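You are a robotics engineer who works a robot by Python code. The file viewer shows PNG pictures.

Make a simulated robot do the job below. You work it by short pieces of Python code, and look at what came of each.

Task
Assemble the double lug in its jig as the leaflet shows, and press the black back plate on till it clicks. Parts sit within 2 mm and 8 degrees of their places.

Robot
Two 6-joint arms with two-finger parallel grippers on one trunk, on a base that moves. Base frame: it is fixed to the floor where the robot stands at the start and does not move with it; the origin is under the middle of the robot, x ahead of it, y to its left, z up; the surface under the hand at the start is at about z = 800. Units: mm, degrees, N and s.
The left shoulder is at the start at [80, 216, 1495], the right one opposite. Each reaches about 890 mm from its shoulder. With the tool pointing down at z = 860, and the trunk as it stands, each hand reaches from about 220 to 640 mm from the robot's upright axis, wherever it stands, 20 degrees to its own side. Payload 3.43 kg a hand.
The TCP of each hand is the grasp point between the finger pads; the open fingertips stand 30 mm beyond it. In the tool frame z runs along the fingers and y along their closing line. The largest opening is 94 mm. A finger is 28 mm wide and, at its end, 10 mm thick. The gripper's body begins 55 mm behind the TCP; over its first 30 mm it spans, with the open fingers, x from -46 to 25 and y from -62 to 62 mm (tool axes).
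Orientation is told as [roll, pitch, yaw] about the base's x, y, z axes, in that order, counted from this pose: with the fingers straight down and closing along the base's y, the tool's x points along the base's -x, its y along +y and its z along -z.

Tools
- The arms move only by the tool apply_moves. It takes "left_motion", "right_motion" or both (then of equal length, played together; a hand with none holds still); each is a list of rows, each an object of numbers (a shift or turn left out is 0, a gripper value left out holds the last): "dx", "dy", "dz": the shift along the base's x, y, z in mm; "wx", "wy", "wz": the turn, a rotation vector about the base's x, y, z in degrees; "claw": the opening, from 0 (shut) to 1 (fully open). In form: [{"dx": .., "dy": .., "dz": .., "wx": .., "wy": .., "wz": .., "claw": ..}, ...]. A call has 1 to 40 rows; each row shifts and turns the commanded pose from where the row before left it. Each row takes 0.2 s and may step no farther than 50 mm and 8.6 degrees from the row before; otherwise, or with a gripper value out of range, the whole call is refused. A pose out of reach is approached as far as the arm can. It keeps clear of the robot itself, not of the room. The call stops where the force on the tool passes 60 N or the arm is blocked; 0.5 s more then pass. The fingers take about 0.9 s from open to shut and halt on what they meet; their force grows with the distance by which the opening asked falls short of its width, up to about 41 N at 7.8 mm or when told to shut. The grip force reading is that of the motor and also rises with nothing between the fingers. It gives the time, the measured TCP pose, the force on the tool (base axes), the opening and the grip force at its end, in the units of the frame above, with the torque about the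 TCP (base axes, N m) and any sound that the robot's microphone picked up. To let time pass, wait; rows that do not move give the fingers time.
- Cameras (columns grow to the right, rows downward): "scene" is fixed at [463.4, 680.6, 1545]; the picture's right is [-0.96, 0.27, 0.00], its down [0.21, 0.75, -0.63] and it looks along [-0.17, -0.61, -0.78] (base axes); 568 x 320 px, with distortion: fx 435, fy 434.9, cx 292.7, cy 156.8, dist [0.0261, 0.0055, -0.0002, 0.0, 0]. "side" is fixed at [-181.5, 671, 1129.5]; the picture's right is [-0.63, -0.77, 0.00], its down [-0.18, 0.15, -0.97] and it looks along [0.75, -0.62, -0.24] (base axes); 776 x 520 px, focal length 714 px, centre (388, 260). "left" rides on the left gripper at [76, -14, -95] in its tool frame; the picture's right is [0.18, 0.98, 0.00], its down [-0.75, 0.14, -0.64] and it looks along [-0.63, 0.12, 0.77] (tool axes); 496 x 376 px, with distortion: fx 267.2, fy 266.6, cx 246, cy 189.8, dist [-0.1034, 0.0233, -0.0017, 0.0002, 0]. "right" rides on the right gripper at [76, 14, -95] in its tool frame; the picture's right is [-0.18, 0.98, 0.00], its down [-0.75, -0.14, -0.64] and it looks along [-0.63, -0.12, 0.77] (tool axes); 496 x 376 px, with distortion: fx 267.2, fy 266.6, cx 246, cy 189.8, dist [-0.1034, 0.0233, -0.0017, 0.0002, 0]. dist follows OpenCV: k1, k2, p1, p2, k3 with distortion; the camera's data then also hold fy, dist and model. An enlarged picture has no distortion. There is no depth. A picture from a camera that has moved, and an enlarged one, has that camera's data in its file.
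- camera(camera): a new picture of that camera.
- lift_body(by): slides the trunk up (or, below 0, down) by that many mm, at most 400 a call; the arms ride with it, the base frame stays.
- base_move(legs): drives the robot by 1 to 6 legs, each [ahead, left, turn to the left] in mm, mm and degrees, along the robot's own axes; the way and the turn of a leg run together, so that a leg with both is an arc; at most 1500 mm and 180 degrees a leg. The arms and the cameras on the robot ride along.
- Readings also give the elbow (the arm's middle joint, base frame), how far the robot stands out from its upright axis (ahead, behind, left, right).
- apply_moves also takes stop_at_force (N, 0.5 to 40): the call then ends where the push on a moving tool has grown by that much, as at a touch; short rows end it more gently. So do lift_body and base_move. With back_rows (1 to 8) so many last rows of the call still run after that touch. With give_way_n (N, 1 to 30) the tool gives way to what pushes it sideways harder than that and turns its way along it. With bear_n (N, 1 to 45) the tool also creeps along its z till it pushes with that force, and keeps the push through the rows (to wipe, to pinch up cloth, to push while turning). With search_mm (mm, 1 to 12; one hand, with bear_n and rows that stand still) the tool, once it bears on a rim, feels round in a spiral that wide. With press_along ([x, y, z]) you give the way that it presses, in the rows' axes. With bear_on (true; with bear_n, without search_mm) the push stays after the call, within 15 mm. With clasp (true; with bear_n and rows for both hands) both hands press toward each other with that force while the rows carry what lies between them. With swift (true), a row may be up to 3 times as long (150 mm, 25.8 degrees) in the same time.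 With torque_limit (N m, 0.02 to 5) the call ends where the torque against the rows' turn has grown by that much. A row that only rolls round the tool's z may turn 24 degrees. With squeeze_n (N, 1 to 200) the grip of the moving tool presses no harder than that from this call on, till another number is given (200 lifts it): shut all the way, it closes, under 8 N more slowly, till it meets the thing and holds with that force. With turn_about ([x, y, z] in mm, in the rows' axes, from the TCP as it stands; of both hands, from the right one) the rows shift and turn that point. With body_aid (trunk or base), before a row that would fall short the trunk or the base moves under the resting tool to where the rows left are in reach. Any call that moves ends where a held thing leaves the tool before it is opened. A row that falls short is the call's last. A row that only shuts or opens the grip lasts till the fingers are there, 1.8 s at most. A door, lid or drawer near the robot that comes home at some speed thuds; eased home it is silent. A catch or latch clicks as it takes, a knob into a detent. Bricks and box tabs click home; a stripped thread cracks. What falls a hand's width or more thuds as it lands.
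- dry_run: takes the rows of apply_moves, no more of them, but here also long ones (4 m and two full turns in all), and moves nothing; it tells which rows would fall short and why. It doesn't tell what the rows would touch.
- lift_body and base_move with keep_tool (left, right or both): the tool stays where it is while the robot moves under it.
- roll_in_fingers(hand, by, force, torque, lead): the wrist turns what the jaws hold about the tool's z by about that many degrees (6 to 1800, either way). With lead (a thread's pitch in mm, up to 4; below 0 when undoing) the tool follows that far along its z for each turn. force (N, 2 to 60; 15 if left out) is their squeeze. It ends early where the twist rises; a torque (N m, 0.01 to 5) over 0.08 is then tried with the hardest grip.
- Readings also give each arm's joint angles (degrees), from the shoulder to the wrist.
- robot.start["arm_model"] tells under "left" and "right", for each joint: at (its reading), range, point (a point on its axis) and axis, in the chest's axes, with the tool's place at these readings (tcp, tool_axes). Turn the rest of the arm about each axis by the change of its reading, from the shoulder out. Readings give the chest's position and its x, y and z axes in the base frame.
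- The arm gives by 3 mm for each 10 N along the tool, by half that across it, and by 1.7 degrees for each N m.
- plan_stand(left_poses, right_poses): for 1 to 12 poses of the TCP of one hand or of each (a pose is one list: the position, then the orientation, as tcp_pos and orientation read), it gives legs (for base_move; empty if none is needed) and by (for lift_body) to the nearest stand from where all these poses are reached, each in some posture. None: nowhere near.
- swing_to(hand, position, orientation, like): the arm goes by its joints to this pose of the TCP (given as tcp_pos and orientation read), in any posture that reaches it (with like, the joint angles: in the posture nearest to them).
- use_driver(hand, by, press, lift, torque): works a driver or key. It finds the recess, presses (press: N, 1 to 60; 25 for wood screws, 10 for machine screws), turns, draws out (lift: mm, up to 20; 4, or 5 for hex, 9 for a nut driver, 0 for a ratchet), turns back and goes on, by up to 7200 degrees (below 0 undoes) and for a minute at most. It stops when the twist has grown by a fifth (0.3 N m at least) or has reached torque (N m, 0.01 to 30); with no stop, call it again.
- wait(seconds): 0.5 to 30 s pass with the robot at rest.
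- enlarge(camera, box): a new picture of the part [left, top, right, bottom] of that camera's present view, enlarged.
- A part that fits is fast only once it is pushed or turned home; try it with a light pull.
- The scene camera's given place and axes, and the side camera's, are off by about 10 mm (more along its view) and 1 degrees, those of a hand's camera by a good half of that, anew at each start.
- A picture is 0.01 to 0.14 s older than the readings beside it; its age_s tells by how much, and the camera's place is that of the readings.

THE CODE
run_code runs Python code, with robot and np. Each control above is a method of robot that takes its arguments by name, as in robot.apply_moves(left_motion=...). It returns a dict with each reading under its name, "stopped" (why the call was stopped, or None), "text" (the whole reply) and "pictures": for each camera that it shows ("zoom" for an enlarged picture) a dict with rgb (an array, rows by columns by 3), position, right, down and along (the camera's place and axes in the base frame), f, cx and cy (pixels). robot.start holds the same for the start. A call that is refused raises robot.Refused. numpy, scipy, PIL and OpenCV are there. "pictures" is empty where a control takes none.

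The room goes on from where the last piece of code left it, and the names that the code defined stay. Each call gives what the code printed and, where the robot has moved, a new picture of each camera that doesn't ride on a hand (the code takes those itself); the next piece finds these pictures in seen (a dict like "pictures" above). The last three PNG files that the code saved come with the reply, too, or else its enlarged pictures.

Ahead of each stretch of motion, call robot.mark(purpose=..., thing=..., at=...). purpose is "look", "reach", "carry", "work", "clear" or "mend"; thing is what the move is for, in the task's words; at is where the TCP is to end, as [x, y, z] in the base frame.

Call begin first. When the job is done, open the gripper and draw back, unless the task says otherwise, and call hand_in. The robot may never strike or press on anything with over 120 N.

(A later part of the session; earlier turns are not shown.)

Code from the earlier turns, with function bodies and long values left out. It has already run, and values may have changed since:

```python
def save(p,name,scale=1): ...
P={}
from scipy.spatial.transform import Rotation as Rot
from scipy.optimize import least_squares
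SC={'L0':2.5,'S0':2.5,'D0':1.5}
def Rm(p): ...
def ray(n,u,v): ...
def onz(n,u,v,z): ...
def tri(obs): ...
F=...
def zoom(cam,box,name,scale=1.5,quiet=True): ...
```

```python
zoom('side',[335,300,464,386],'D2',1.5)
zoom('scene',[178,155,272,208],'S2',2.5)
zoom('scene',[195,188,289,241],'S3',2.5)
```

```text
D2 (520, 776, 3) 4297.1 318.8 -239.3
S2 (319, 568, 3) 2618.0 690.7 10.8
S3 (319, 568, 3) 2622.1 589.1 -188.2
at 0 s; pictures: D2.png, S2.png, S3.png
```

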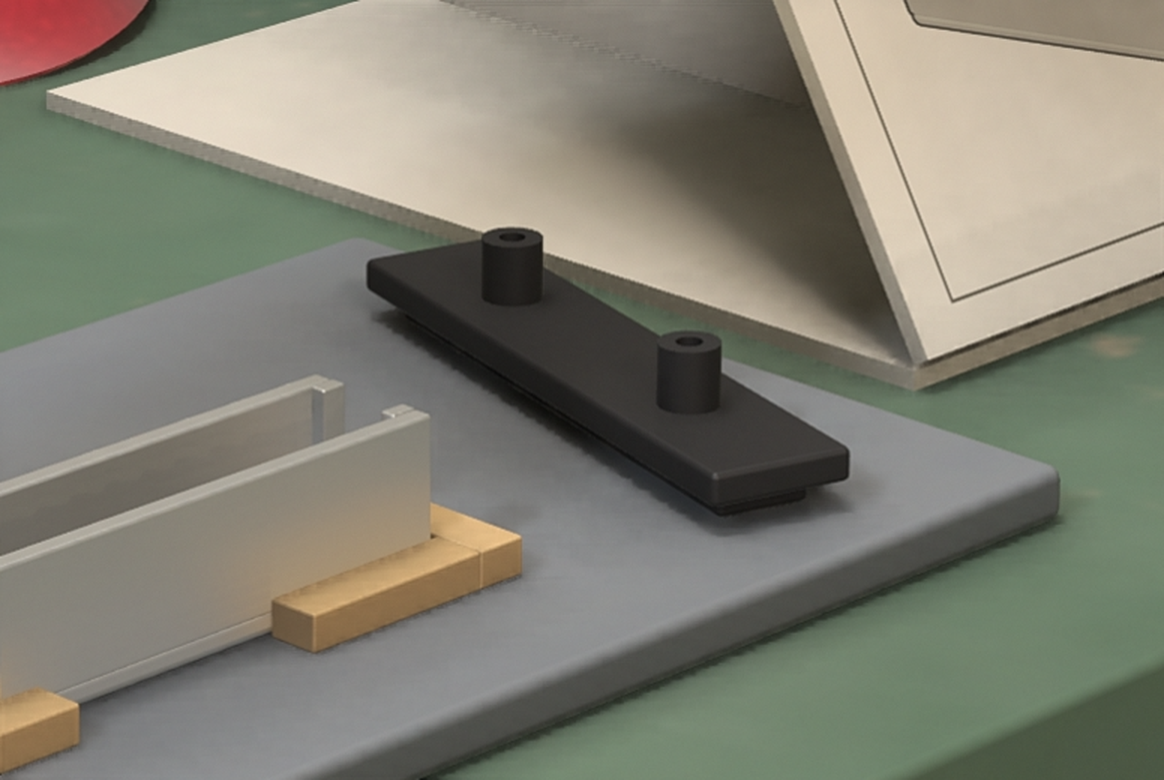

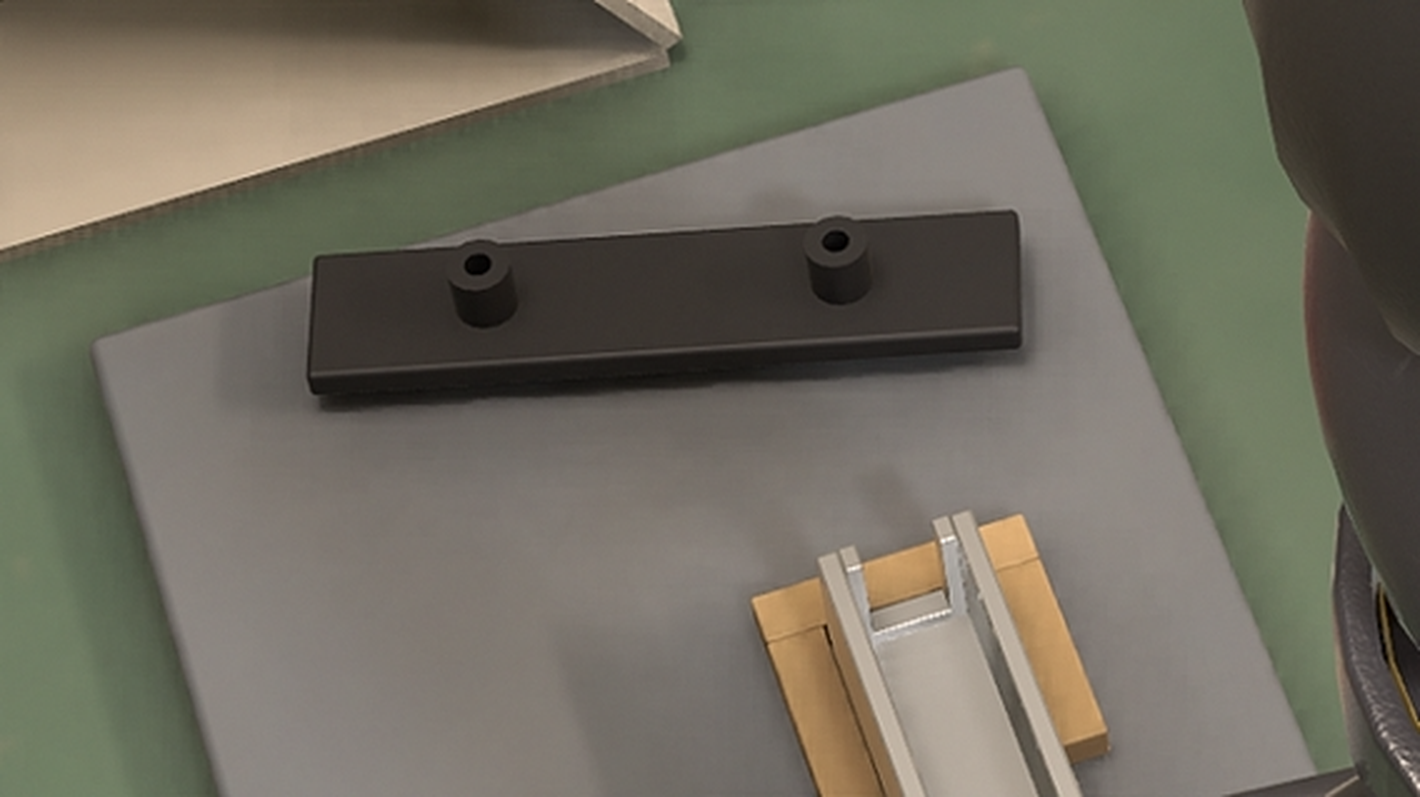

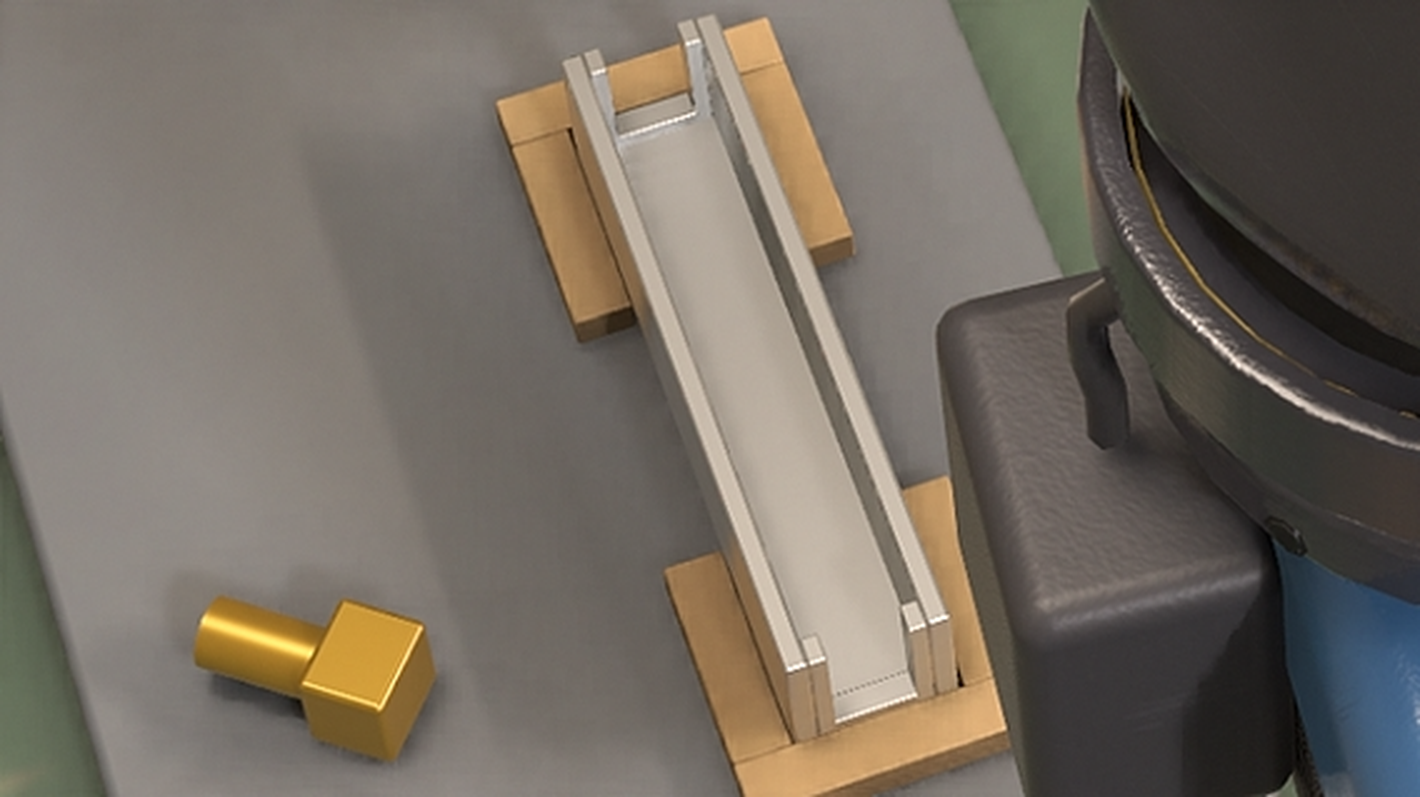

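```python
for n,p in P.items(): print(n,p['cam'])
par=dict(z0=810.,hx=435,hy=231,ht=96,HL=48,HW=10.2,HH=24,JL=56.5,JW=18.5,JH=6,JE=19,jx=0,jy=0,
 i1x=490,i1y=262,i1t=-40,i2x=484,i2y=318,i2t=-85,cl=6.5,cw=7,ch=13,pe=24,ph=6.5,
 sx=415,sy=345,st=-8,sl=32,sw=7,sh=13,px=455,py=135,pt=-12,pl=48,pw=10.2,pT=7,pB=3,bx=24,bh=17)
prior={}
for c,(sp,sr) in dict(scene=(10,1),side=(10,1),left=(5,.5),right=(5,.5)).items():
    for i in range(6):
        par[f'{c}{i}']=0.;prior[f'{c}{i}']=(0,sp if i<3 else sr)
prior['jx']=(0,.3);prior['jy']=(0,.3)
def fr(x,y,t,z):
    c,s=np.cos(np.radians(t)),np.sin(np.radians(t))
    return lambda a,b,h: np.array([x+c*a-s*b,y+s*a+c*b,z+h])
def env(q):
    e=dict(q)
    e['H']=fr(q['hx'],q['hy'],q['ht'],q['z0']);e['J']=fr(q['hx']+q['jx'],q['hy']+q['jy'],q['ht'],q['z0'])
    e['I1']=fr(q['i1x'],q['i1y'],q['i1t'],q['z0']);e['I2']=fr(q['i2x'],q['i2y'],q['i2t'],q['z0'])
    e['S']=fr(q['sx'],q['sy'],q['st'],q['z0']);e['PL']=fr(q['px'],q['py'],q['pt'],q['z0']);e['np']=np
    e['T']=lambda n,x,y,z: POSE[n][0]+POSE[n][1]@np.array([x,y,z])
    return e
POSE={}
def campose(n,q):
    p=P[n];c=p['cam'];R=Rm(p);U,_,Vt=np.linalg.svd(R);R=U@Vt
    o=np.array(p['position'],float)+np.array([q[c+'0'],q[c+'1'],q[c+'2']])@R
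    R=Rot.from_rotvec([q[c+'3'],q[c+'4'],q[c+'5']],degrees=True).as_matrix()@R
    return o,R
def proj(n,X,q,cp=None):
    o,R=cp or campose(n,q);p=P[n];c=(np.asarray(X)-o)@R.T
    return np.stack([c[...,0]/c[...,2]*p['f']+p['cx'],c[...,1]/c[...,2]*p['f']+p['cy']],-1)*SC[n]
def ray(n,u,v):
    p=P[n];s=SC[n];o,R=campose(n,par);d=np.array([(u/s-p['cx'])/p['f'],(v/s-p['cy'])/p['f'],1])@R;return o,d/np.linalg.norm(d)
OBS=[]
def add(n,d,sig=1.5):
    for k,uv in d.items(): OBS.append((n,k,compile(k,'','eval'),np.array(uv,float),sig))
NA,NB,FA,FB='H(-HL,HW,HH)','H(HL,HW,HH)','H(-HL,-HW,HH)','H(HL,-HW,HH)'
jNA,jNB,jFA,jFB='J(-JL,JW,JH)','J(JL,JW,JH)','J(-JL,-JW,JH)','J(JL,-JW,JH)'
add('L0',{NA:(113,322),NB:(727,371),FA:(172,452),FB:(758,497),jNA:(103,234),jFB:(856,514),jNB:(808,289),'J(-JE,JW,JH)':(336,252),'J(JE,JW,JH)':(576,273),
 'S(-sl,-sw,sh)':(1072,279),'S(-sl,sw,sh)':(1156,301),'S(sl,-sw,sh)':(1050,634),'S(sl,sw,sh)':(1123,652),
 'I1(cl,-cw,ch)':(662,714),'I1(cl,cw,ch)':(726,756),'I1(-cl,-cw,0)':(714,646),'I1(-cl,cw,0)':(776,690)})
add('D0',{NA:(875,194),NB:(297,401),FA:(763,154),FB:(183,355),jNA:(966,317),jFB:(89,484),jNB:(291,572),'J(-JE,JW,JH)':(759,393),'J(JE,JW,JH)':(526,484),'J(JL,JW,0)':(292,613),'J(-JE,JW,0)':(759,432),'J(JL,-JW,0)':(91,523),'J(-JL,JW,0)':(965,354)})
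add('S3',{FA:(563,60),NA:(716,14),FB:(787,669),NB:(949,617),jFA:(495,101),jNA:(767,16),'J(-JE,JW,JH)':(853,237),'J(-JE,-JW,JH)':(574,324),'J(JE,-JW,JH)':(664,569),'J(JE,JW,JH)':(948,476)})
add('S1',{jFB:(753,336),'I1(cl,-cw,ch)':(342,119),'I1(-cl,-cw,ch)':(424,143),'I1(-cl,cw,ch)':(380,228),'I1(cl,cw,ch)':(299,204),
 'I2(cl,cw,ch)':(326,503),'I2(cl,-cw,ch)':(428,461),'I2(-cl,-cw,ch)':(460,534),'I2(-cl,cw,ch)':(358,577),'I2(-cl,cw,0)':(371,629),'I2(-cl,-cw,0)':(472,587),'I1(-cl,cw,0)':(393,283),
 'S(sl,-sw,sh)':(697,596),'S(-sl,-sw,sh)':(1233,516),'S(-sl,sw,sh)':(1246,612),'S(sl,sw,sh)':(708,697),'S(sl,sw,0)':(716,745),'S(-sl,sw,0)':(1250,662),
 'I1(pe,0,ph)':(210,151),'I2(pe,0,ph)':(339,399)},2)
add('D1',{'I2(-cl,cw,ch)':(331,265),'I2(-cl,-cw,ch)':(401,289),'I2(cl,-cw,ch)':(469,262),'I2(cl,cw,ch)':(399,237),'I2(-cl,cw,0)':(336,363),'I2(-cl,-cw,0)':(405,388),'I2(cl,-cw,0)':(473,361),
 'I1(-cl,cw,ch)':(689,202),'I1(-cl,-cw,ch)':(797,199),'I1(-cl,cw,0)':(692,299),'I1(-cl,-cw,0)':(798,296),'I1(cl,cw,ch)':(692,169),'I1(cl,-cw,ch)':(797,166),
 'S(sl,sw,sh)':(295,409),'S(sl,-sw,sh)':(399,385),'S(-sl,sw,sh)':(525,606),'S(-sl,-sw,sh)':(631,575),'S(-sl,sw,0)':(528,712),'S(-sl,-sw,0)':(634,683),'S(sl,sw,0)':(300,511)},2)
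add('R1',{'I1(-cl,-cw,ch)':(783,295),'I1(-cl,cw,ch)':(874,359),'I1(cl,cw,ch)':(762,484),'I1(cl,-cw,ch)':(681,422),'I1(cl,-cw,0)':(584,404),'I1(-cl,-cw,0)':(686,279),'I1(pe,0,ph)':(528,606),FB:(104,59),jFB:(330,50)},3)
add('D2',{'PL(pl,pw,pT)':(366,261),'PL(-pl,pw,pT)':(716,477),'PL(-pl,-pw,pT)':(850,449),'PL(-pl,-pw,pB)':(850,478),'PL(-pl,pw,pB)':(716,506),'PL(pl,pw,pB)':(367,290),'PL(bx,0,bh)':(512,236),'PL(-bx,0,bh)':(689,341)},2)
add('S2',{'PL(pl,-pw,pT)':(314,256),'PL(pl,pw,pT)':(307,377),'PL(-pl,-pw,pT)':(1018,209),'PL(-pl,pw,pT)':(1021,329),'PL(bx,0,bh)':(477,264),'PL(-bx,0,bh)':(835,240)},2)
EOBS=[]  # edge observations: (image, exprA, exprB, uv, sigma)
def fit(show=4,free=None):
    keys=free or list(par)
    def res(x):
        q=dict(par);q.update(zip(keys,x));e=env(q);cp={n:campose(n,q) for n in set(o[0] for o in OBS)|set(o[0] for o in EOBS)};r=[]
        for n,k,c,uv,s in OBS: r+=list((proj(n,eval(c,e),q,cp[n])-uv)/s)
        for n,k,c,uv,s in EOBS:
            a,b=proj(n,np.array(eval(c,e)),q,cp[n]);d=(b-a)/np.linalg.norm(b-a);r+=list(((uv-a)@np.array([-d[1],d[0]]))/s)
        r+=[(q[k]-m)/s for k,(m,s) in prior.items()]
        return np.array(r)
    s=least_squares(res,[par[k] for k in keys],loss='soft_l1',f_scale=2)
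    par.update(zip(keys,map(float,s.x)))
    sd=np.sqrt(np.diag(np.linalg.pinv(s.jac.T@s.jac)))
    print('rms',np.sqrt(np.mean(s.fun**2)));print(', '.join(f'{k}={par[k]:.2f}({d:.2f})' for k,d in zip(keys,sd)))
    e=env(par)
    for n,k,c,uv,sg in OBS:
        d=proj(n,eval(c,e),par)-uv
        if np.linalg.norm(d)>show: print(n,k,d.round(1))
fit()
```

```text
L0 left
S0 scene
D0 side
D1 side
S1 scene
R1 right
D2 side
S2 scene
S3 scene
rms 17.67267304620363
z0=873.71(15.62), hx=408.77(7.62), hy=306.69(16.45), ht=96.98(0.50), HL=37.09(2.45), HW=8.04(0.53), HH=16.40(1.09), JL=43.57(2.87), JW=14.67(0.97), JH=3.69(0.26), JE=14.97(0.99), jx=-0.14(0.09), jy=0.36(0.12), i1x=450.90(9.68), i1y=329.68(16.37), i1t=-36.40(0.83), i2x=453.67(9.81), i2y=366.04(16.47), i2t=-78.70(0.67), cl=4.23(0.28), cw=5.02(0.34), ch=10.35(0.69), pe=18.70(1.29), ph=0.28(0.62), sx=403.60(7.32), sy=387.19(16.65), st=-4.74(0.53), sl=24.75(1.63), sw=5.02(0.33), sh=9.99(0.67), px=431.06(8.79), py=226.57(17.93), pt=-9.08(0.55), pl=37.47(2.47), pw=7.95(0.53), pT=6.02(0.44), pB=2.84(0.28), bx=18.78(1.25), bh=13.24(0.89), scene0=19.36(8.48), scene1=33.45(12.36), scene2=100.85(33.04), scene3=0.55(0.30), scene4=-0.22(0.38), scene5=1.40(0.43), side0=-41.50(12.36), side1=-12.50(8.63), side2=109.41(34.45), side3=0.07(0.09), side4=1.27(0.52), side5=0.05(0.14), left0=31.47(17.86), left1=-3.87(5.14), left2=-0.24(4.60), left3=0.54(0.28), left4=-1.45(0.48), left5=0.14(0.39), right0=-43.13(32.27), right1=9.11(7.47), right2=-4.10(5.19), right3=-35.01(1.14), right4=0.15(0.49), right5=-25.55(2.25)
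S1 I1(cl,-cw,ch) [ 7.7 -4.1]
S1 I1(-cl,-cw,ch) [4.1 1.6]
S1 I1(pe,0,ph) [-4.8  6.7]
D1 I1(-cl,-cw,ch) [-6.3 -0.3]
D1 I1(-cl,-cw,0) [-3.9  1.4]
D1 I1(cl,cw,ch) [4.8 0. ]
R1 I1(-cl,-cw,ch) [-94.5  44.3]
R1 I1(-cl,cw,ch) [-108.7   -7.1]
R1 I1(cl,cw,ch) [ -2.6 -53.2]
R1 I1(cl,-cw,0) [ 0.4 67.8]
R1 I1(-cl,-cw,0) [-96.1 116.2]
R1 I1(pe,0,ph) [87.   0.6]
R1 H(HL,-HW,HH) [ 623.7 -107.7]
R1 J(JL,-JW,JH) [344.2   1.9]
at 0 s; pictures: none, as the robot has not moved
```

```python
OBS[:]=[o for o in OBS if not(o[0]=='R1' and o[1] in (FB,jFB))]
add('R1',{FA:(104,59),'J(-JE,-JW,JH)':(330,50)},3)
par.update(dict(z0=810.,hx=435,hy=231,ht=96,HL=48,HW=10.2,HH=24,JL=56.5,JW=18.5,JH=6,JE=19,jx=0,jy=0,
 i1x=490,i1y=262,i1t=-40,i2x=484,i2y=318,i2t=-85,cl=6.5,cw=7,ch=13,pe=24,ph=6.5,
 sx=415,sy=345,st=-8,sl=32,sw=7,sh=13,px=455,py=135,pt=-12,pl=48,pw=10.2,pT=7,pB=3,bx=24,bh=17))
for k in prior: par[k]=0.
fit(3)
```

```text
rms 0.6249499136402704
z0=804.64(5.21), hx=443.23(3.79), hy=225.16(3.52), ht=96.08(0.30), HL=49.13(0.50), HW=10.51(0.13), HH=21.97(0.27), JL=57.68(0.59), JW=19.17(0.21), JH=5.04(0.14), JE=19.82(0.22), jx=-0.02(0.11), jy=0.06(0.13), i1x=499.27(4.04), i1y=253.99(3.54), i1t=-33.62(0.48), i2x=503.26(4.05), i2y=302.01(3.50), i2t=-79.17(0.53), cl=5.56(0.08), cw=6.57(0.09), ch=13.39(0.19), pe=21.76(0.28), ph=6.72(0.35), sx=438.20(3.76), sy=331.14(3.42), st=-5.84(0.33), sl=32.32(0.34), sw=6.58(0.10), sh=13.11(0.21), px=471.04(4.03), py=118.18(3.99), pt=-10.28(0.34), pl=49.18(0.52), pw=10.52(0.15), pT=8.26(0.26), pB=4.00(0.27), bx=24.66(0.31), bh=17.65(0.32), scene0=-12.56(5.14), scene1=6.75(4.76), scene2=-6.31(6.64), scene3=-0.28(0.26), scene4=-0.19(0.29), scene5=0.32(0.26), side0=-3.44(4.74), side1=5.04(4.26), side2=5.88(6.82), side3=0.06(0.09), side4=-0.07(0.31), side5=0.12(0.11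), left0=-1.07(3.49), left1=0.11(3.57), left2=-3.73(3.59), left3=0.39(0.25), left4=-0.03(0.29), left5=-0.17(0.27), right0=-0.41(4.24), right1=-2.99(3.95), right2=-0.58(3.84), right3=-0.19(0.39), right4=-0.37(0.35), right5=0.29(0.36)
L0 J(JL,JW,JH) [-2.7  1.4]
D1 I1(-cl,-cw,ch) [-3.6 -0.7]
R1 I1(cl,cw,ch) [ 3.2 -2. ]
R1 I1(cl,-cw,ch) [-5.2 -1.2]
R1 I1(cl,-cw,0) [-0.9 -3.4]
at 0 s; pictures: none, as the robot has not moved
```

```python
R0=np.array([[-1,0,0],[0,1,0],[0,0,-1.]])
def toolR(o): return Rot.from_euler('xyz',o,degrees=True).as_matrix()@R0
POSE['l0']=(np.array(robot.start['left_tcp_pos']),toolR(robot.start['left_orientation']))
POSE['r0']=(np.array(robot.start['right_tcp_pos']),toolR(robot.start['right_orientation']))
zoom('side',[80,130,275,261],'D3',1.8)
zoom('scene',[250,240,360,302],'S4',2.5)
zoom('left',[60,60,420,333],'L1',2.5)
```

```text
D3 (520, 776, 3) 2835.6 1223.6 516.0
S4 (319, 568, 3) 2248.0 220.5 -429.4
L1 (375, 496, 3) 339.6 257.0 176.9
at 0 s; pictures: D3.png, S4.png, L1.png
```

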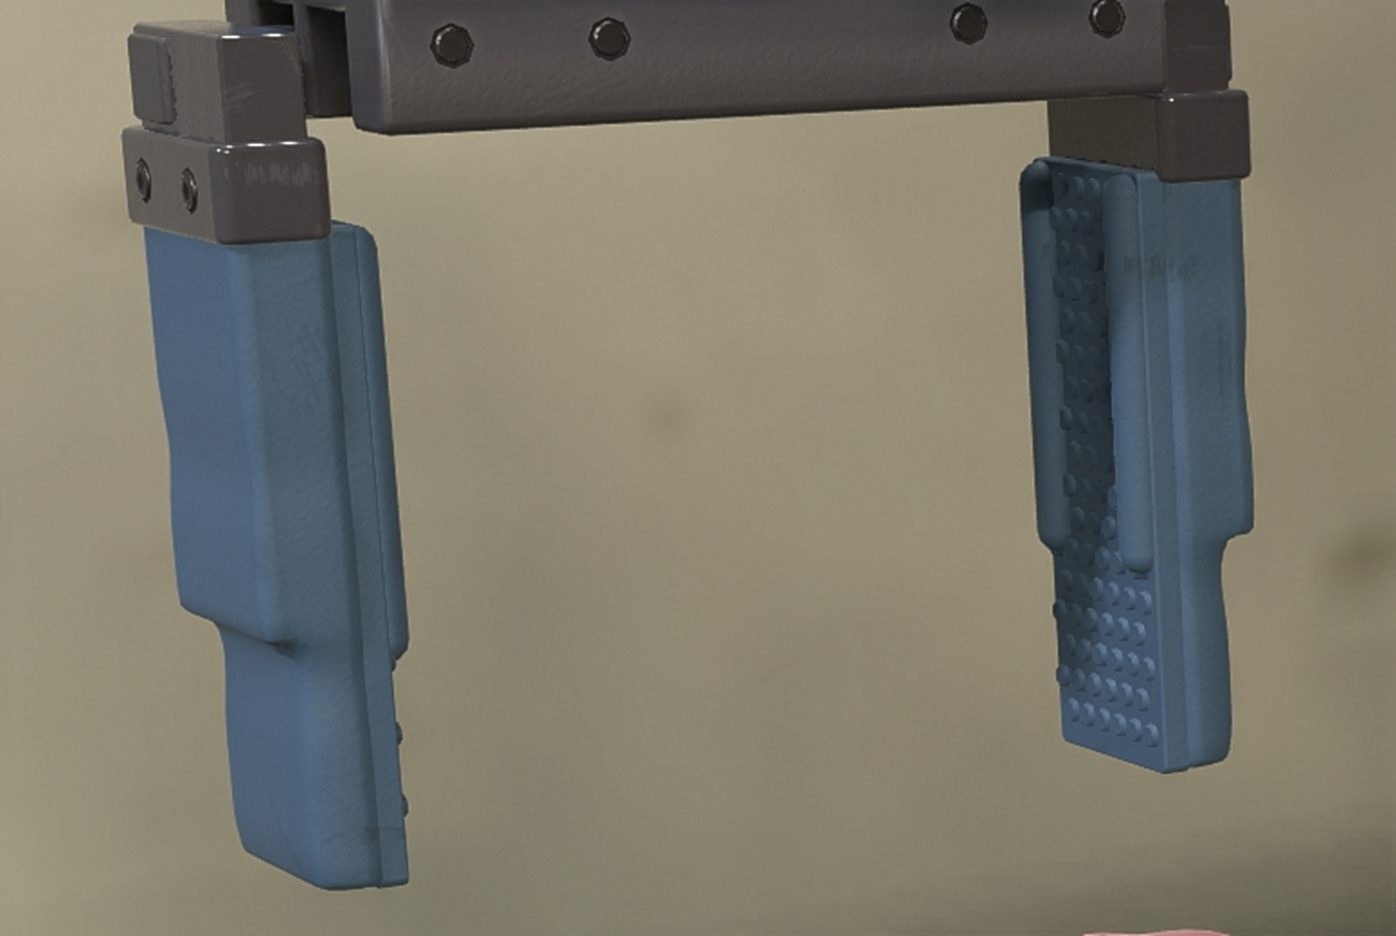

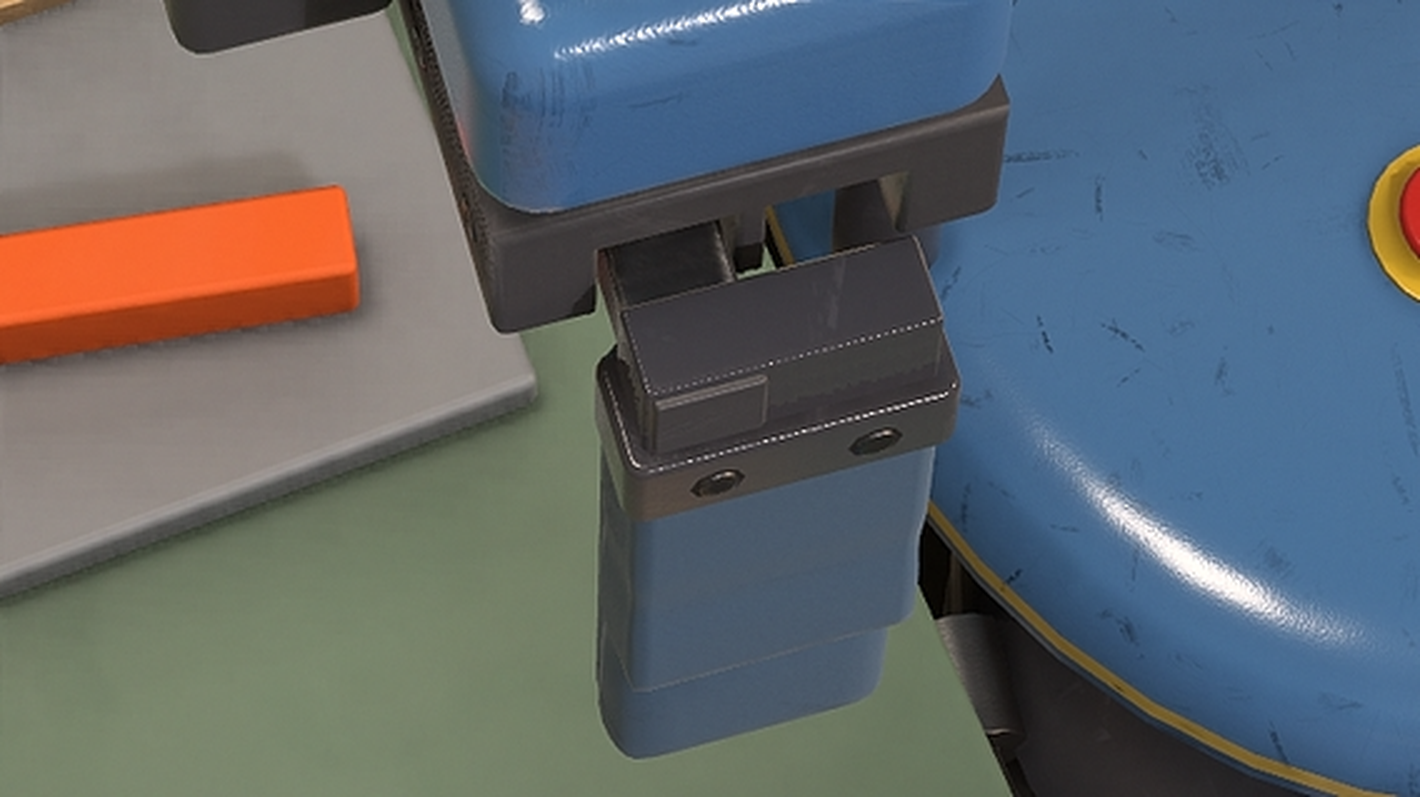

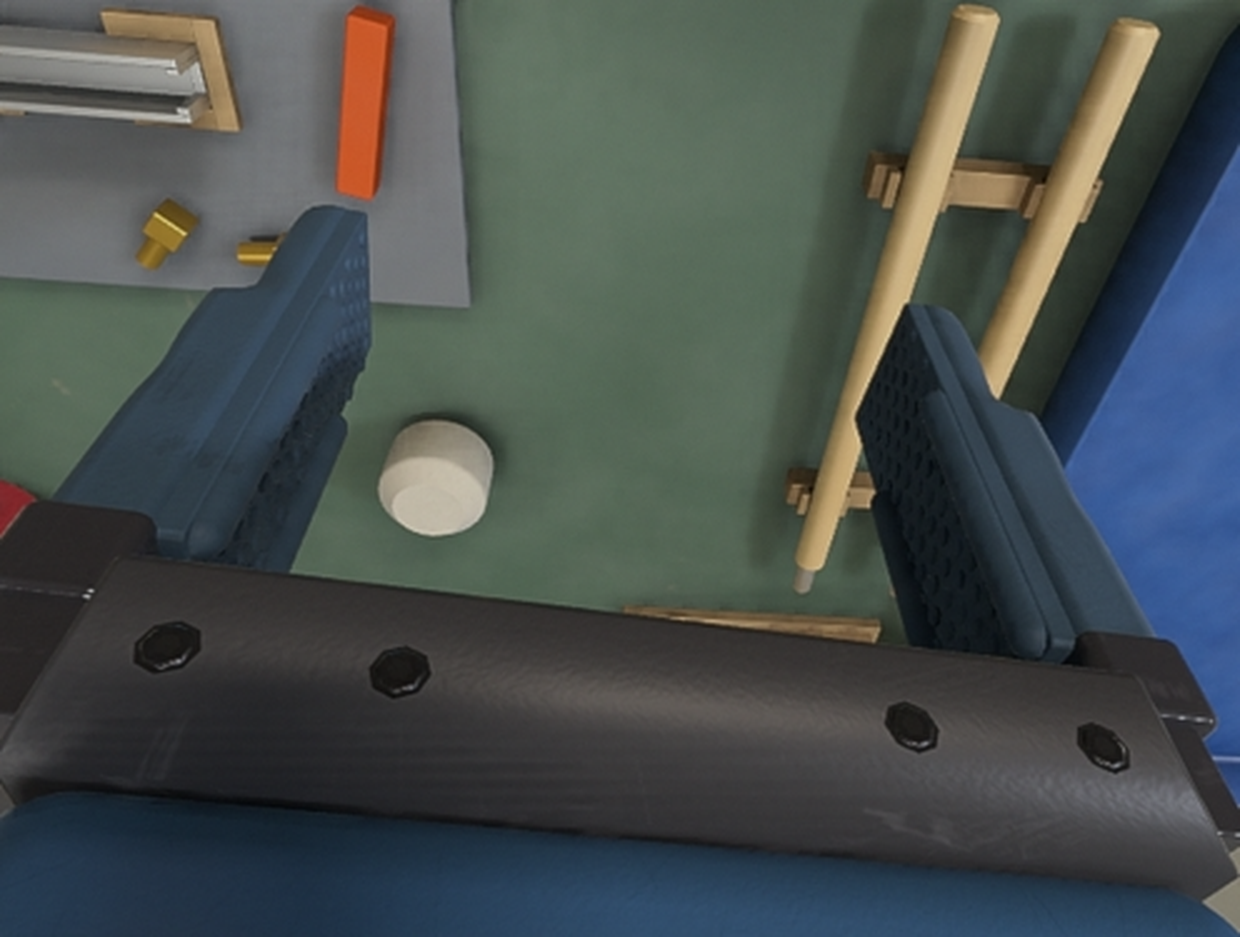

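```python
r=robot.camera(camera='left');print(r['text']);print(r.keys())
print({k:{a:b for a,b in v.items() if a!='rgb'} for k,v in robot.start['pictures'].items()})
par.update(fw=14.,fo=1.,ft=30.,kx=22.,kz=-62.,k1=22.,k2=42.)
prior.update(fw=(14,.5),ft=(30,.3),fo=(1,1.5))
g=93.9/2
add('L1',{f"T('l0',fw,-{g}-fo,ft)":(367,212),f"T('l0',-fw,-{g}-fo,ft)":(371,342),f"T('l0',fw,{g}+fo,ft)":(907,304),f"T('l0',-fw,{g}+fo,ft)":(855,417),
 "T('l0',kx,-k2,kz)":(167,646),"T('l0',kx,-k1,kz)":(399,670),"T('l0',kx,k1,kz)":(913,726),"T('l0',kx,k2,kz)":(1105,747)},2)
add('D3',{f"T('l0',fw,-{g}-fo,ft)":(1165,773),f"T('l0',-fw,-{g}-fo,ft)":(1063,739),f"T('l0',fw,{g}+fo,ft)":(410,884),
 "T('l0',kx,-k2,kz)":(1108,17),"T('l0',kx,-k1,kz)":(969,23),"T('l0',kx,k1,kz)":(611,38),"T('l0',kx,k2,kz)":(453,45)},2)
fit(3)
```

```text
taken
dict_keys(['stopped', 'text', 'taken', 'pictures'])
{'scene': {'position': array([ 463.4,  680.6, 1545. ]), 'right': array([-0.9637,  0.2671,  0.    ]), 'down': array([ 0.2078,  0.7495, -0.6285]), 'along': array([-0.1679, -0.6057, -0.7778]), 'f': 435.0, 'cx': 292.7, 'cy': 156.8, 'fy': 434.9, 'dist': array([ 0.0261,  0.0055, -0.0002,  0.    ,  0.    ]), 'model': 'radial', 'age_s': 0.096}, 'right': {'position': array([ 420.7,   15.8, 1123.8]), 'right': array([ 1.849e-01,  9.828e-01, -9.000e-04]), 'down': array([ 0.7521, -0.1409,  0.6438]), 'along': array([ 0.6326, -0.1196, -0.7652]), 'f': 267.2, 'cx': 246.0, 'cy': 189.8, 'fy': 266.6, 'dist': array([-0.1034,  0.0233, -0.0017,  0.0002,  0.    ]), 'model': 'radial', 'age_s': 0.024}, 'left': {'position': array([ 317. ,  411.9, 1122.4]), 'right': array([-0.1833,  0.983 , -0.0012]), 'down': array([0.7538, 0.1414, 0.6418]), 'along': array([ 0.631 ,  0.1167, -0.7669]), 'f': 267.2, 'cx': 246.0, 'cy': 189.8, 'fy': 266.6, 'dist':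 array([-0.1034,  0.0233, -0.0017,  0.0002,  0.    ]), 'model': 'radial', 'age_s': 0.035}, 'side': {'position': array([-181.5,  671. , 1129.5]), 'right': array([-0.6332, -0.774 ,  0.    ]), 'down': array([-0.1834,  0.15  , -0.9715]), 'along': array([ 0.752 , -0.6151, -0.2369]), 'f': 714.3, 'cx': 388.0, 'cy': 260.0, 'age_s': 0.083}}
rms 0.6278752109383419
z0=811.33(1.59), hx=438.09(0.91), hy=226.87(1.66), ht=96.06(0.15), HL=49.08(0.41), HW=10.47(0.11), HH=21.91(0.23), JL=57.61(0.48), JW=19.09(0.17), JH=5.03(0.13), JE=19.80(0.18), jx=-0.01(0.10), jy=0.01(0.12), i1x=493.91(1.19), i1y=255.52(1.46), i1t=-33.65(0.40), i2x=497.87(1.18), i2y=303.44(1.10), i2t=-79.20(0.46), cl=5.54(0.07), cw=6.55(0.08), ch=13.32(0.16), pe=21.68(0.25), ph=6.71(0.34), sx=433.09(0.79), sy=332.60(0.83), st=-5.94(0.20), sl=32.16(0.28), sw=6.55(0.09), sh=13.06(0.19), px=465.79(1.20), py=119.93(2.55), pt=-10.38(0.22), pl=49.03(0.42), pw=10.50(0.14), pT=8.24(0.25), pB=3.99(0.26), bx=24.58(0.27), bh=17.59(0.29), scene0=-5.66(2.99), scene1=6.04(3.52), scene2=-8.45(4.99), scene3=-0.47(0.23), scene4=-0.08(0.21), scene5=0.23(0.16), side0=-3.66(2.25), side1=0.21(1.02), side2=1.77(5.04), side3=0.05(0.08), side4=-0.21(0.16), side5=0.16(0.08), left0=3.09(0.21), left1=-0.24(0.53), left2=-9.25(1.31), left3=0.37(0.16), left4=0.36(0.10), left5=-0.01(0.12), right0=0.40(3.36), right1=-3.98(2.94), right2=-7.02(2.48), right3=-0.28(0.39), right4=-0.51(0.29), right5=0.17(0.31), fw=13.36(0.21), fo=0.26(0.41), ft=30.03(0.30), kx=23.47(0.43), kz=-63.03(0.83), k1=21.30(0.21), k2=38.81(0.35)
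L0 J(JL,JW,JH) [-3.1  1.3]
D1 I1(-cl,-cw,ch) [-3.5 -0.5]
R1 I1(cl,cw,ch) [ 3.4 -1.8]
R1 I1(cl,-cw,ch) [-4.9 -1.2]
R1 I1(cl,-cw,0) [-1.1 -3.2]
at 0 s; pictures: none, as the robot has not moved
```

```python
for c in ('scene','side'):
    P[c]=dict(robot.start['pictures'][c]);P[c]['cam']=c;SC[c]=1
print(tri({'D2':(921,366),'S2':(668,46)}),tri({'side':(358,133),'scene':(115,82)}))
cmd=dict(p=np.array([393.4,426.4,1027.5]),yaw=0.,claw=1.)
LOG=[]
def rows_path(pts,yaw=None,claw=None,n=None,vmax=36,wmax=7.5,yawspan=(0,1),clawspan=(0,1),smooth=True):
    W=np.array([cmd['p']]+[np.array(p,float) for p in pts])
    if len(W)>2 and smooth:
        Q=[W[0]]
        for i in range(1,len(W)-1):
            a,b,c=W[i-1],W[i],W[i+1];r=min(np.linalg.norm(b-a),np.linalg.norm(c-b))*.45
            s=b+(a-b)/np.linalg.norm(a-b)*r;e=b+(c-b)/np.linalg.norm(c-b)*r
            Q+=[(1-t)**2*s+2*t*(1-t)*b+t*t*e for t in np.linspace(0,1,12)]
        W=np.array(Q+[W[-1]])
    d=np.r_[0,np.cumsum(np.linalg.norm(np.diff(W,axis=0),axis=1)+1e-9)]
    yaw=cmd['yaw'] if yaw is None else yaw;claw=cmd['claw'] if claw is None else claw
    m=n or 2
    while True:
        t=np.linspace(0,1,m+1);v=np.minimum(1,np.minimum(t[1:]+t[:-1],2-t[1:]-t[:-1])/2/.25);s=np.r_[0,np.cumsum(v)]/v.sum()
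        X=np.stack([np.interp(s*d[-1],d,W[:,i]) for i in range(3)],1)
        Y=cmd['yaw']+(yaw-cmd['yaw'])*np.clip((s-yawspan[0])/(yawspan[1]-yawspan[0]),0,1)
        C=cmd['claw']+(claw-cmd['claw'])*np.clip((s-clawspan[0])/(clawspan[1]-clawspan[0]),0,1)
        if n or m>=38 or (np.linalg.norm(np.diff(X,axis=0),axis=1).max()<=vmax and np.abs(np.diff(Y)).max()<=wmax): break
        m+=1
    return [dict(dx=float(a[0]),dy=float(a[1]),dz=float(a[2]),wz=float(w),claw=float(np.clip(c,0,1))) for a,w,c in zip(np.diff(X,axis=0),np.diff(Y),C[1:])]
def run(rows,**kw):
    global last
    r=robot.apply_moves(left_motion=rows,**kw);last=r
    for w in rows:
        cmd['p']=cmd['p']+np.array([w.get('dx',0),w.get('dy',0),w.get('dz',0)]);cmd['yaw']+=w.get('wz',0);cmd['claw']=w.get('claw',cmd['claw'])
    LOG.append((dict(cmd),r))
    print('cmd',cmd['p'].round(2),round(cmd['yaw'],2),'stopped',r['stopped'])
    print('\n'.join(l for l in r['text'].split('\n') if not l.startswith(('right_','stands','chest axes','trunk','left_elbow'))))
    return r
e=env(par);G1=e['I1'](25.5,0,33.5);print(G1)
rows=rows_path([G1+[0,0,40]],yaw=par['i1t'],claw=26/94)
print(len(rows));print(robot.dry_run(left_motion=rows)['text'])
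```

```text
(array([457.8652512 ,  65.51201074, 807.04567795]), [0.0, 0.0]) (array([ 608.07712277,   77.16380978, 1066.49022302]), [1.4, 1.4])
[515.1356828  241.38969586 844.82505068]
10
every row is in reach
at 0 s; pictures: scene, side
```

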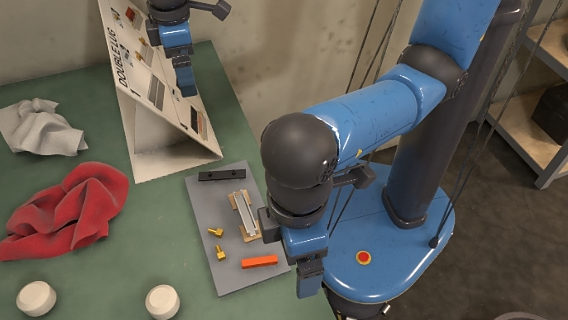

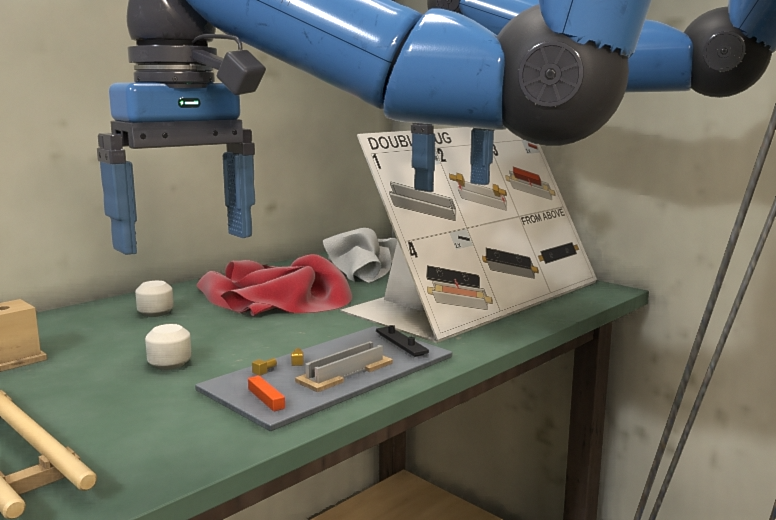

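```python
robot.mark(purpose='reach',thing='first brass insert',at=G1.round(1).tolist())
r=run(rows_path([G1+[-8,12,75],G1+[0,0,27]],yaw=par['i1t'],claw=26/94))
def setpose(n,r=None):
    r=r or last
    POSE[n]=(np.array(r['left_tcp_pos']),toolR(r['left_orientation']))
setpose('l1')
r=robot.camera(camera='left');p=r['pictures']['left'];print({k:v for k,v in p.items() if k!='rgb'})
zoom('left',[60,0,420,273],'L2',2.5)
zoom('side',[215,300,344,386],'D4',1.5)
zoom('scene',[170,205,264,258],'S5',2.5)
```

```text
cmd [515.14 241.39 871.83] -33.65 stopped None
time: 2.7
left_tcp_pos: [515.0, 241.5, 871.3]
left_orientation: [0.4, -0.1, -33.7]
left_ft_force: [-0.4, 0.0, -0.2]
left_wrist_torque: [0.02, 0.01, 0.0]
left_finger_gap: 26.8
left_grip_force: 0.1
left_joint angles: [3.3, 14.3, 0.0, 68.5, -0.2, -82.5, -36.9]
left joints allow a turn about the tool's z of: [130.0, -210.0]
robot x, y, heading: [0.4, -1.4, -0.0]
chest position: [0.2, -0.1, 1495.9]
{'position': array([443.5, 271.4, 965.5]), 'right': array([0.3914, 0.9202, 0.0039]), 'down': array([ 0.7023, -0.3014,  0.645 ]), 'along': array([ 0.5947, -0.2497, -0.7642]), 'f': 267.2, 'cx': 246.0, 'cy': 189.8, 'fy': 266.6, 'dist': array([-0.1034,  0.0233, -0.0017,  0.0002,  0.    ]), 'model': 'radial', 'age_s': 0.014}
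L2 (375, 496, 3) 336.6 256.9 262.4
D4 (520, 776, 3) 4297.1 1040.7 -239.3
S5 (319, 568, 3) 2618.0 738.5 -289.4
at 3 s; pictures: scene, side, L2.png, D4.png, S5.png
```

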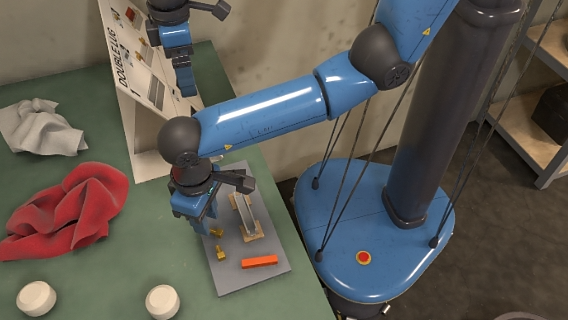

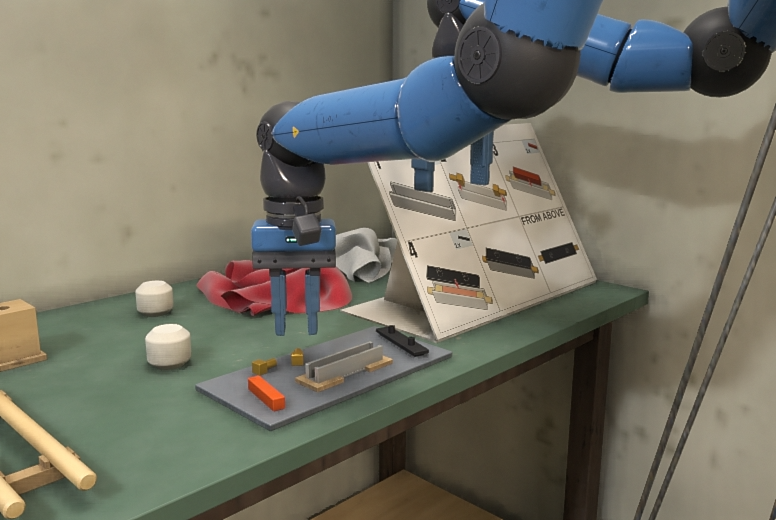

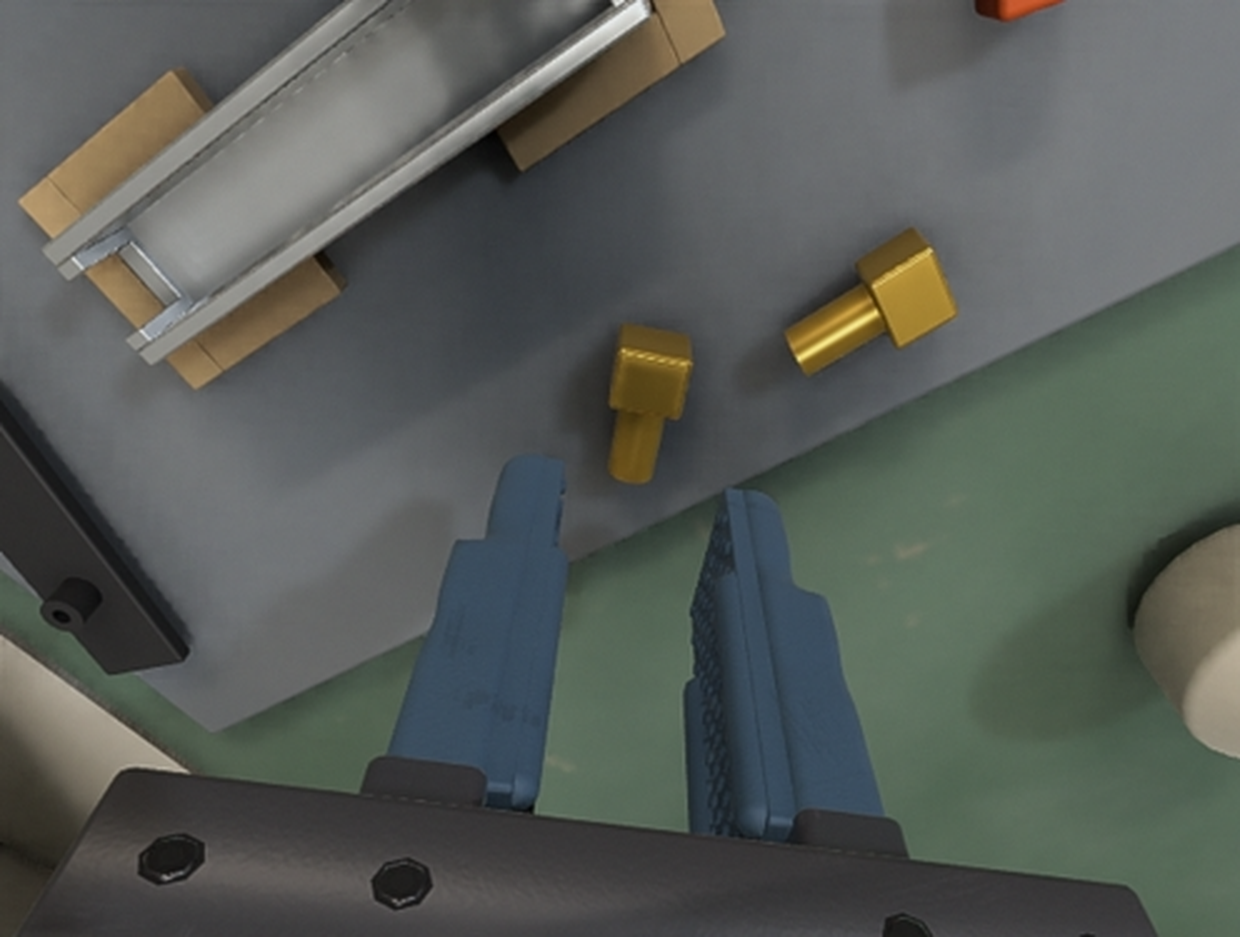

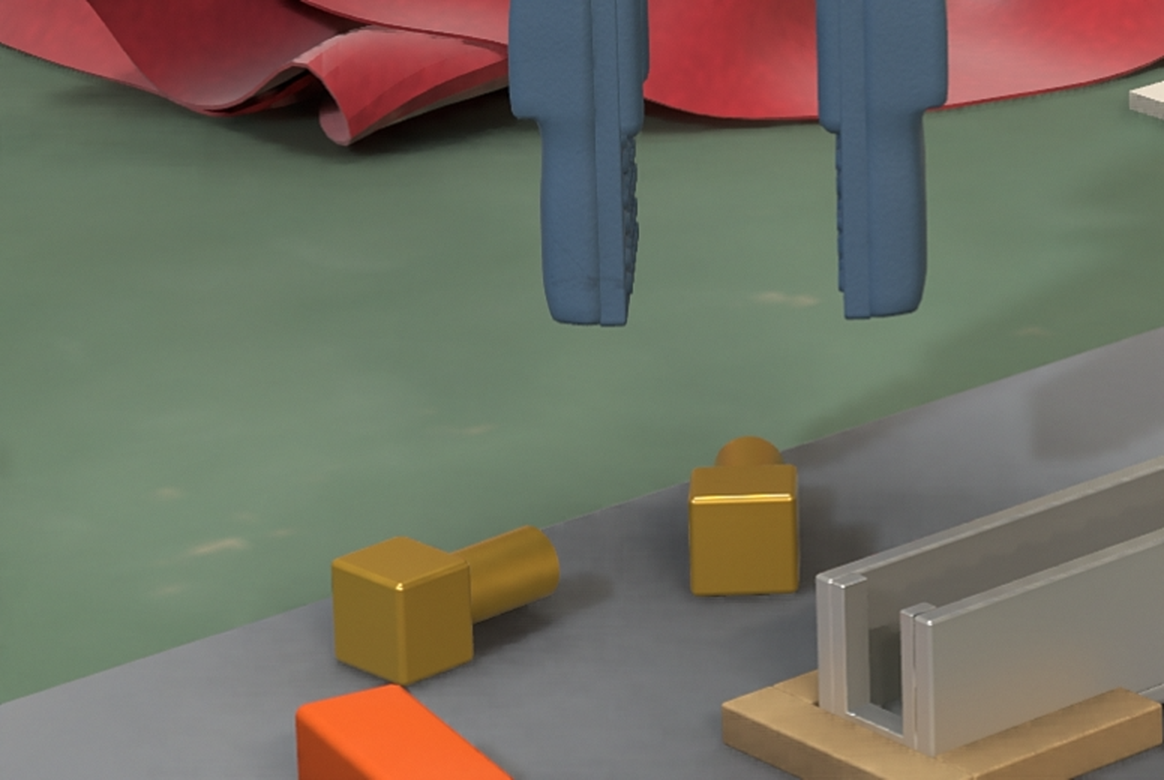

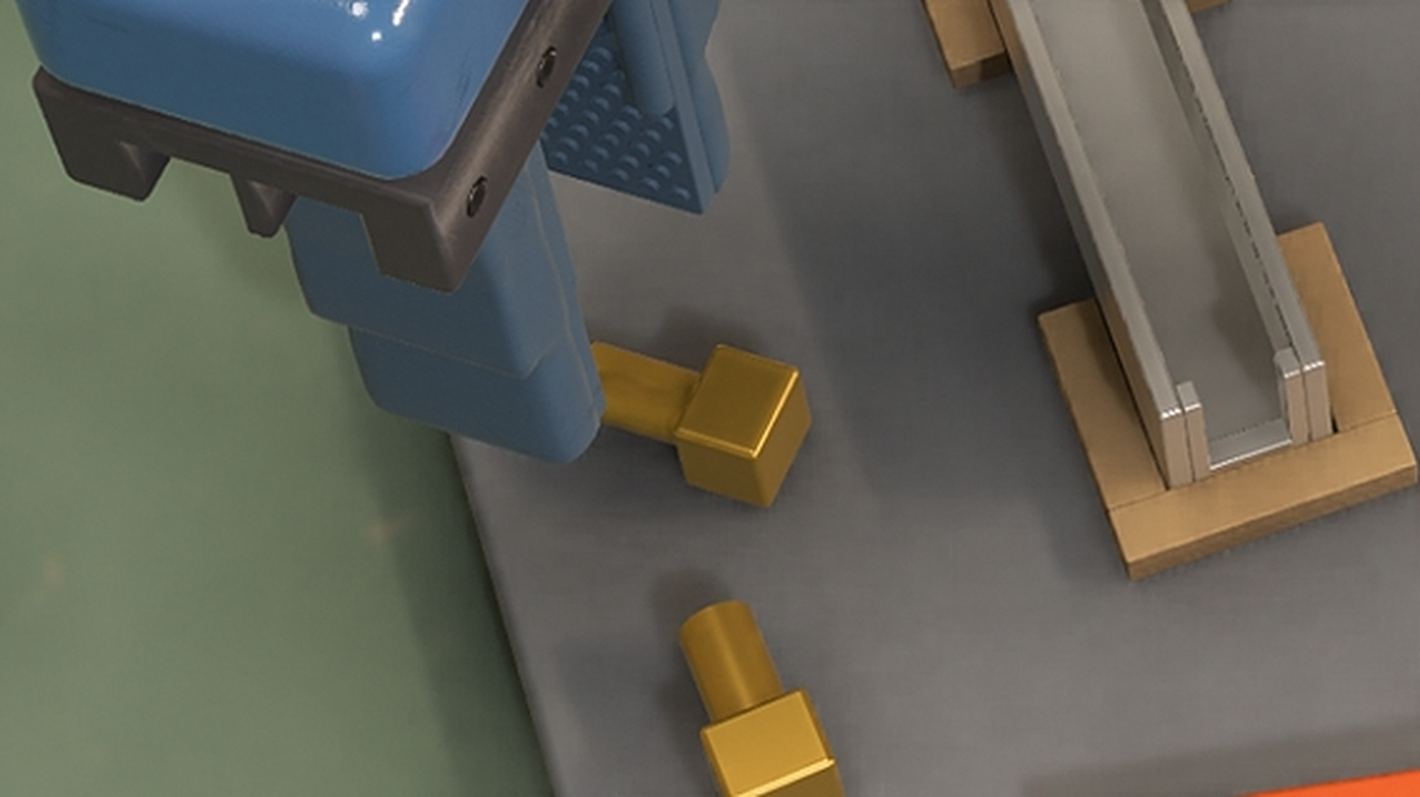

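```python
zoom('left',[62,50,166,128],'L3',2.5)
zoom('left',[196,60,346,174],'L4',2.5)
for n,k in (('L1','l0'),('L2','l1')):
    t,R=POSE[k];print(R.T@(P[n]['position']-t),(Rm(P[n])@R).round(4))
```

```text
L3 (375, 496, 3) 1134.6 840.7 640.0
L4 (375, 496, 3) 842.5 165.3 425.1
[ 76.3 -14.4 -95.3] [[ 0.1833  0.983   0.0012]
 [-0.7538  0.1414 -0.6418]
 [-0.631   0.1167  0.7669]]
[ 75.91004231 -14.13702709 -94.43362717] [[ 0.1849  0.9827  0.0026]
 [-0.7526  0.1434 -0.6427]
 [-0.632   0.1169  0.7661]]
at 3 s; pictures: L3.png, L4.png
```

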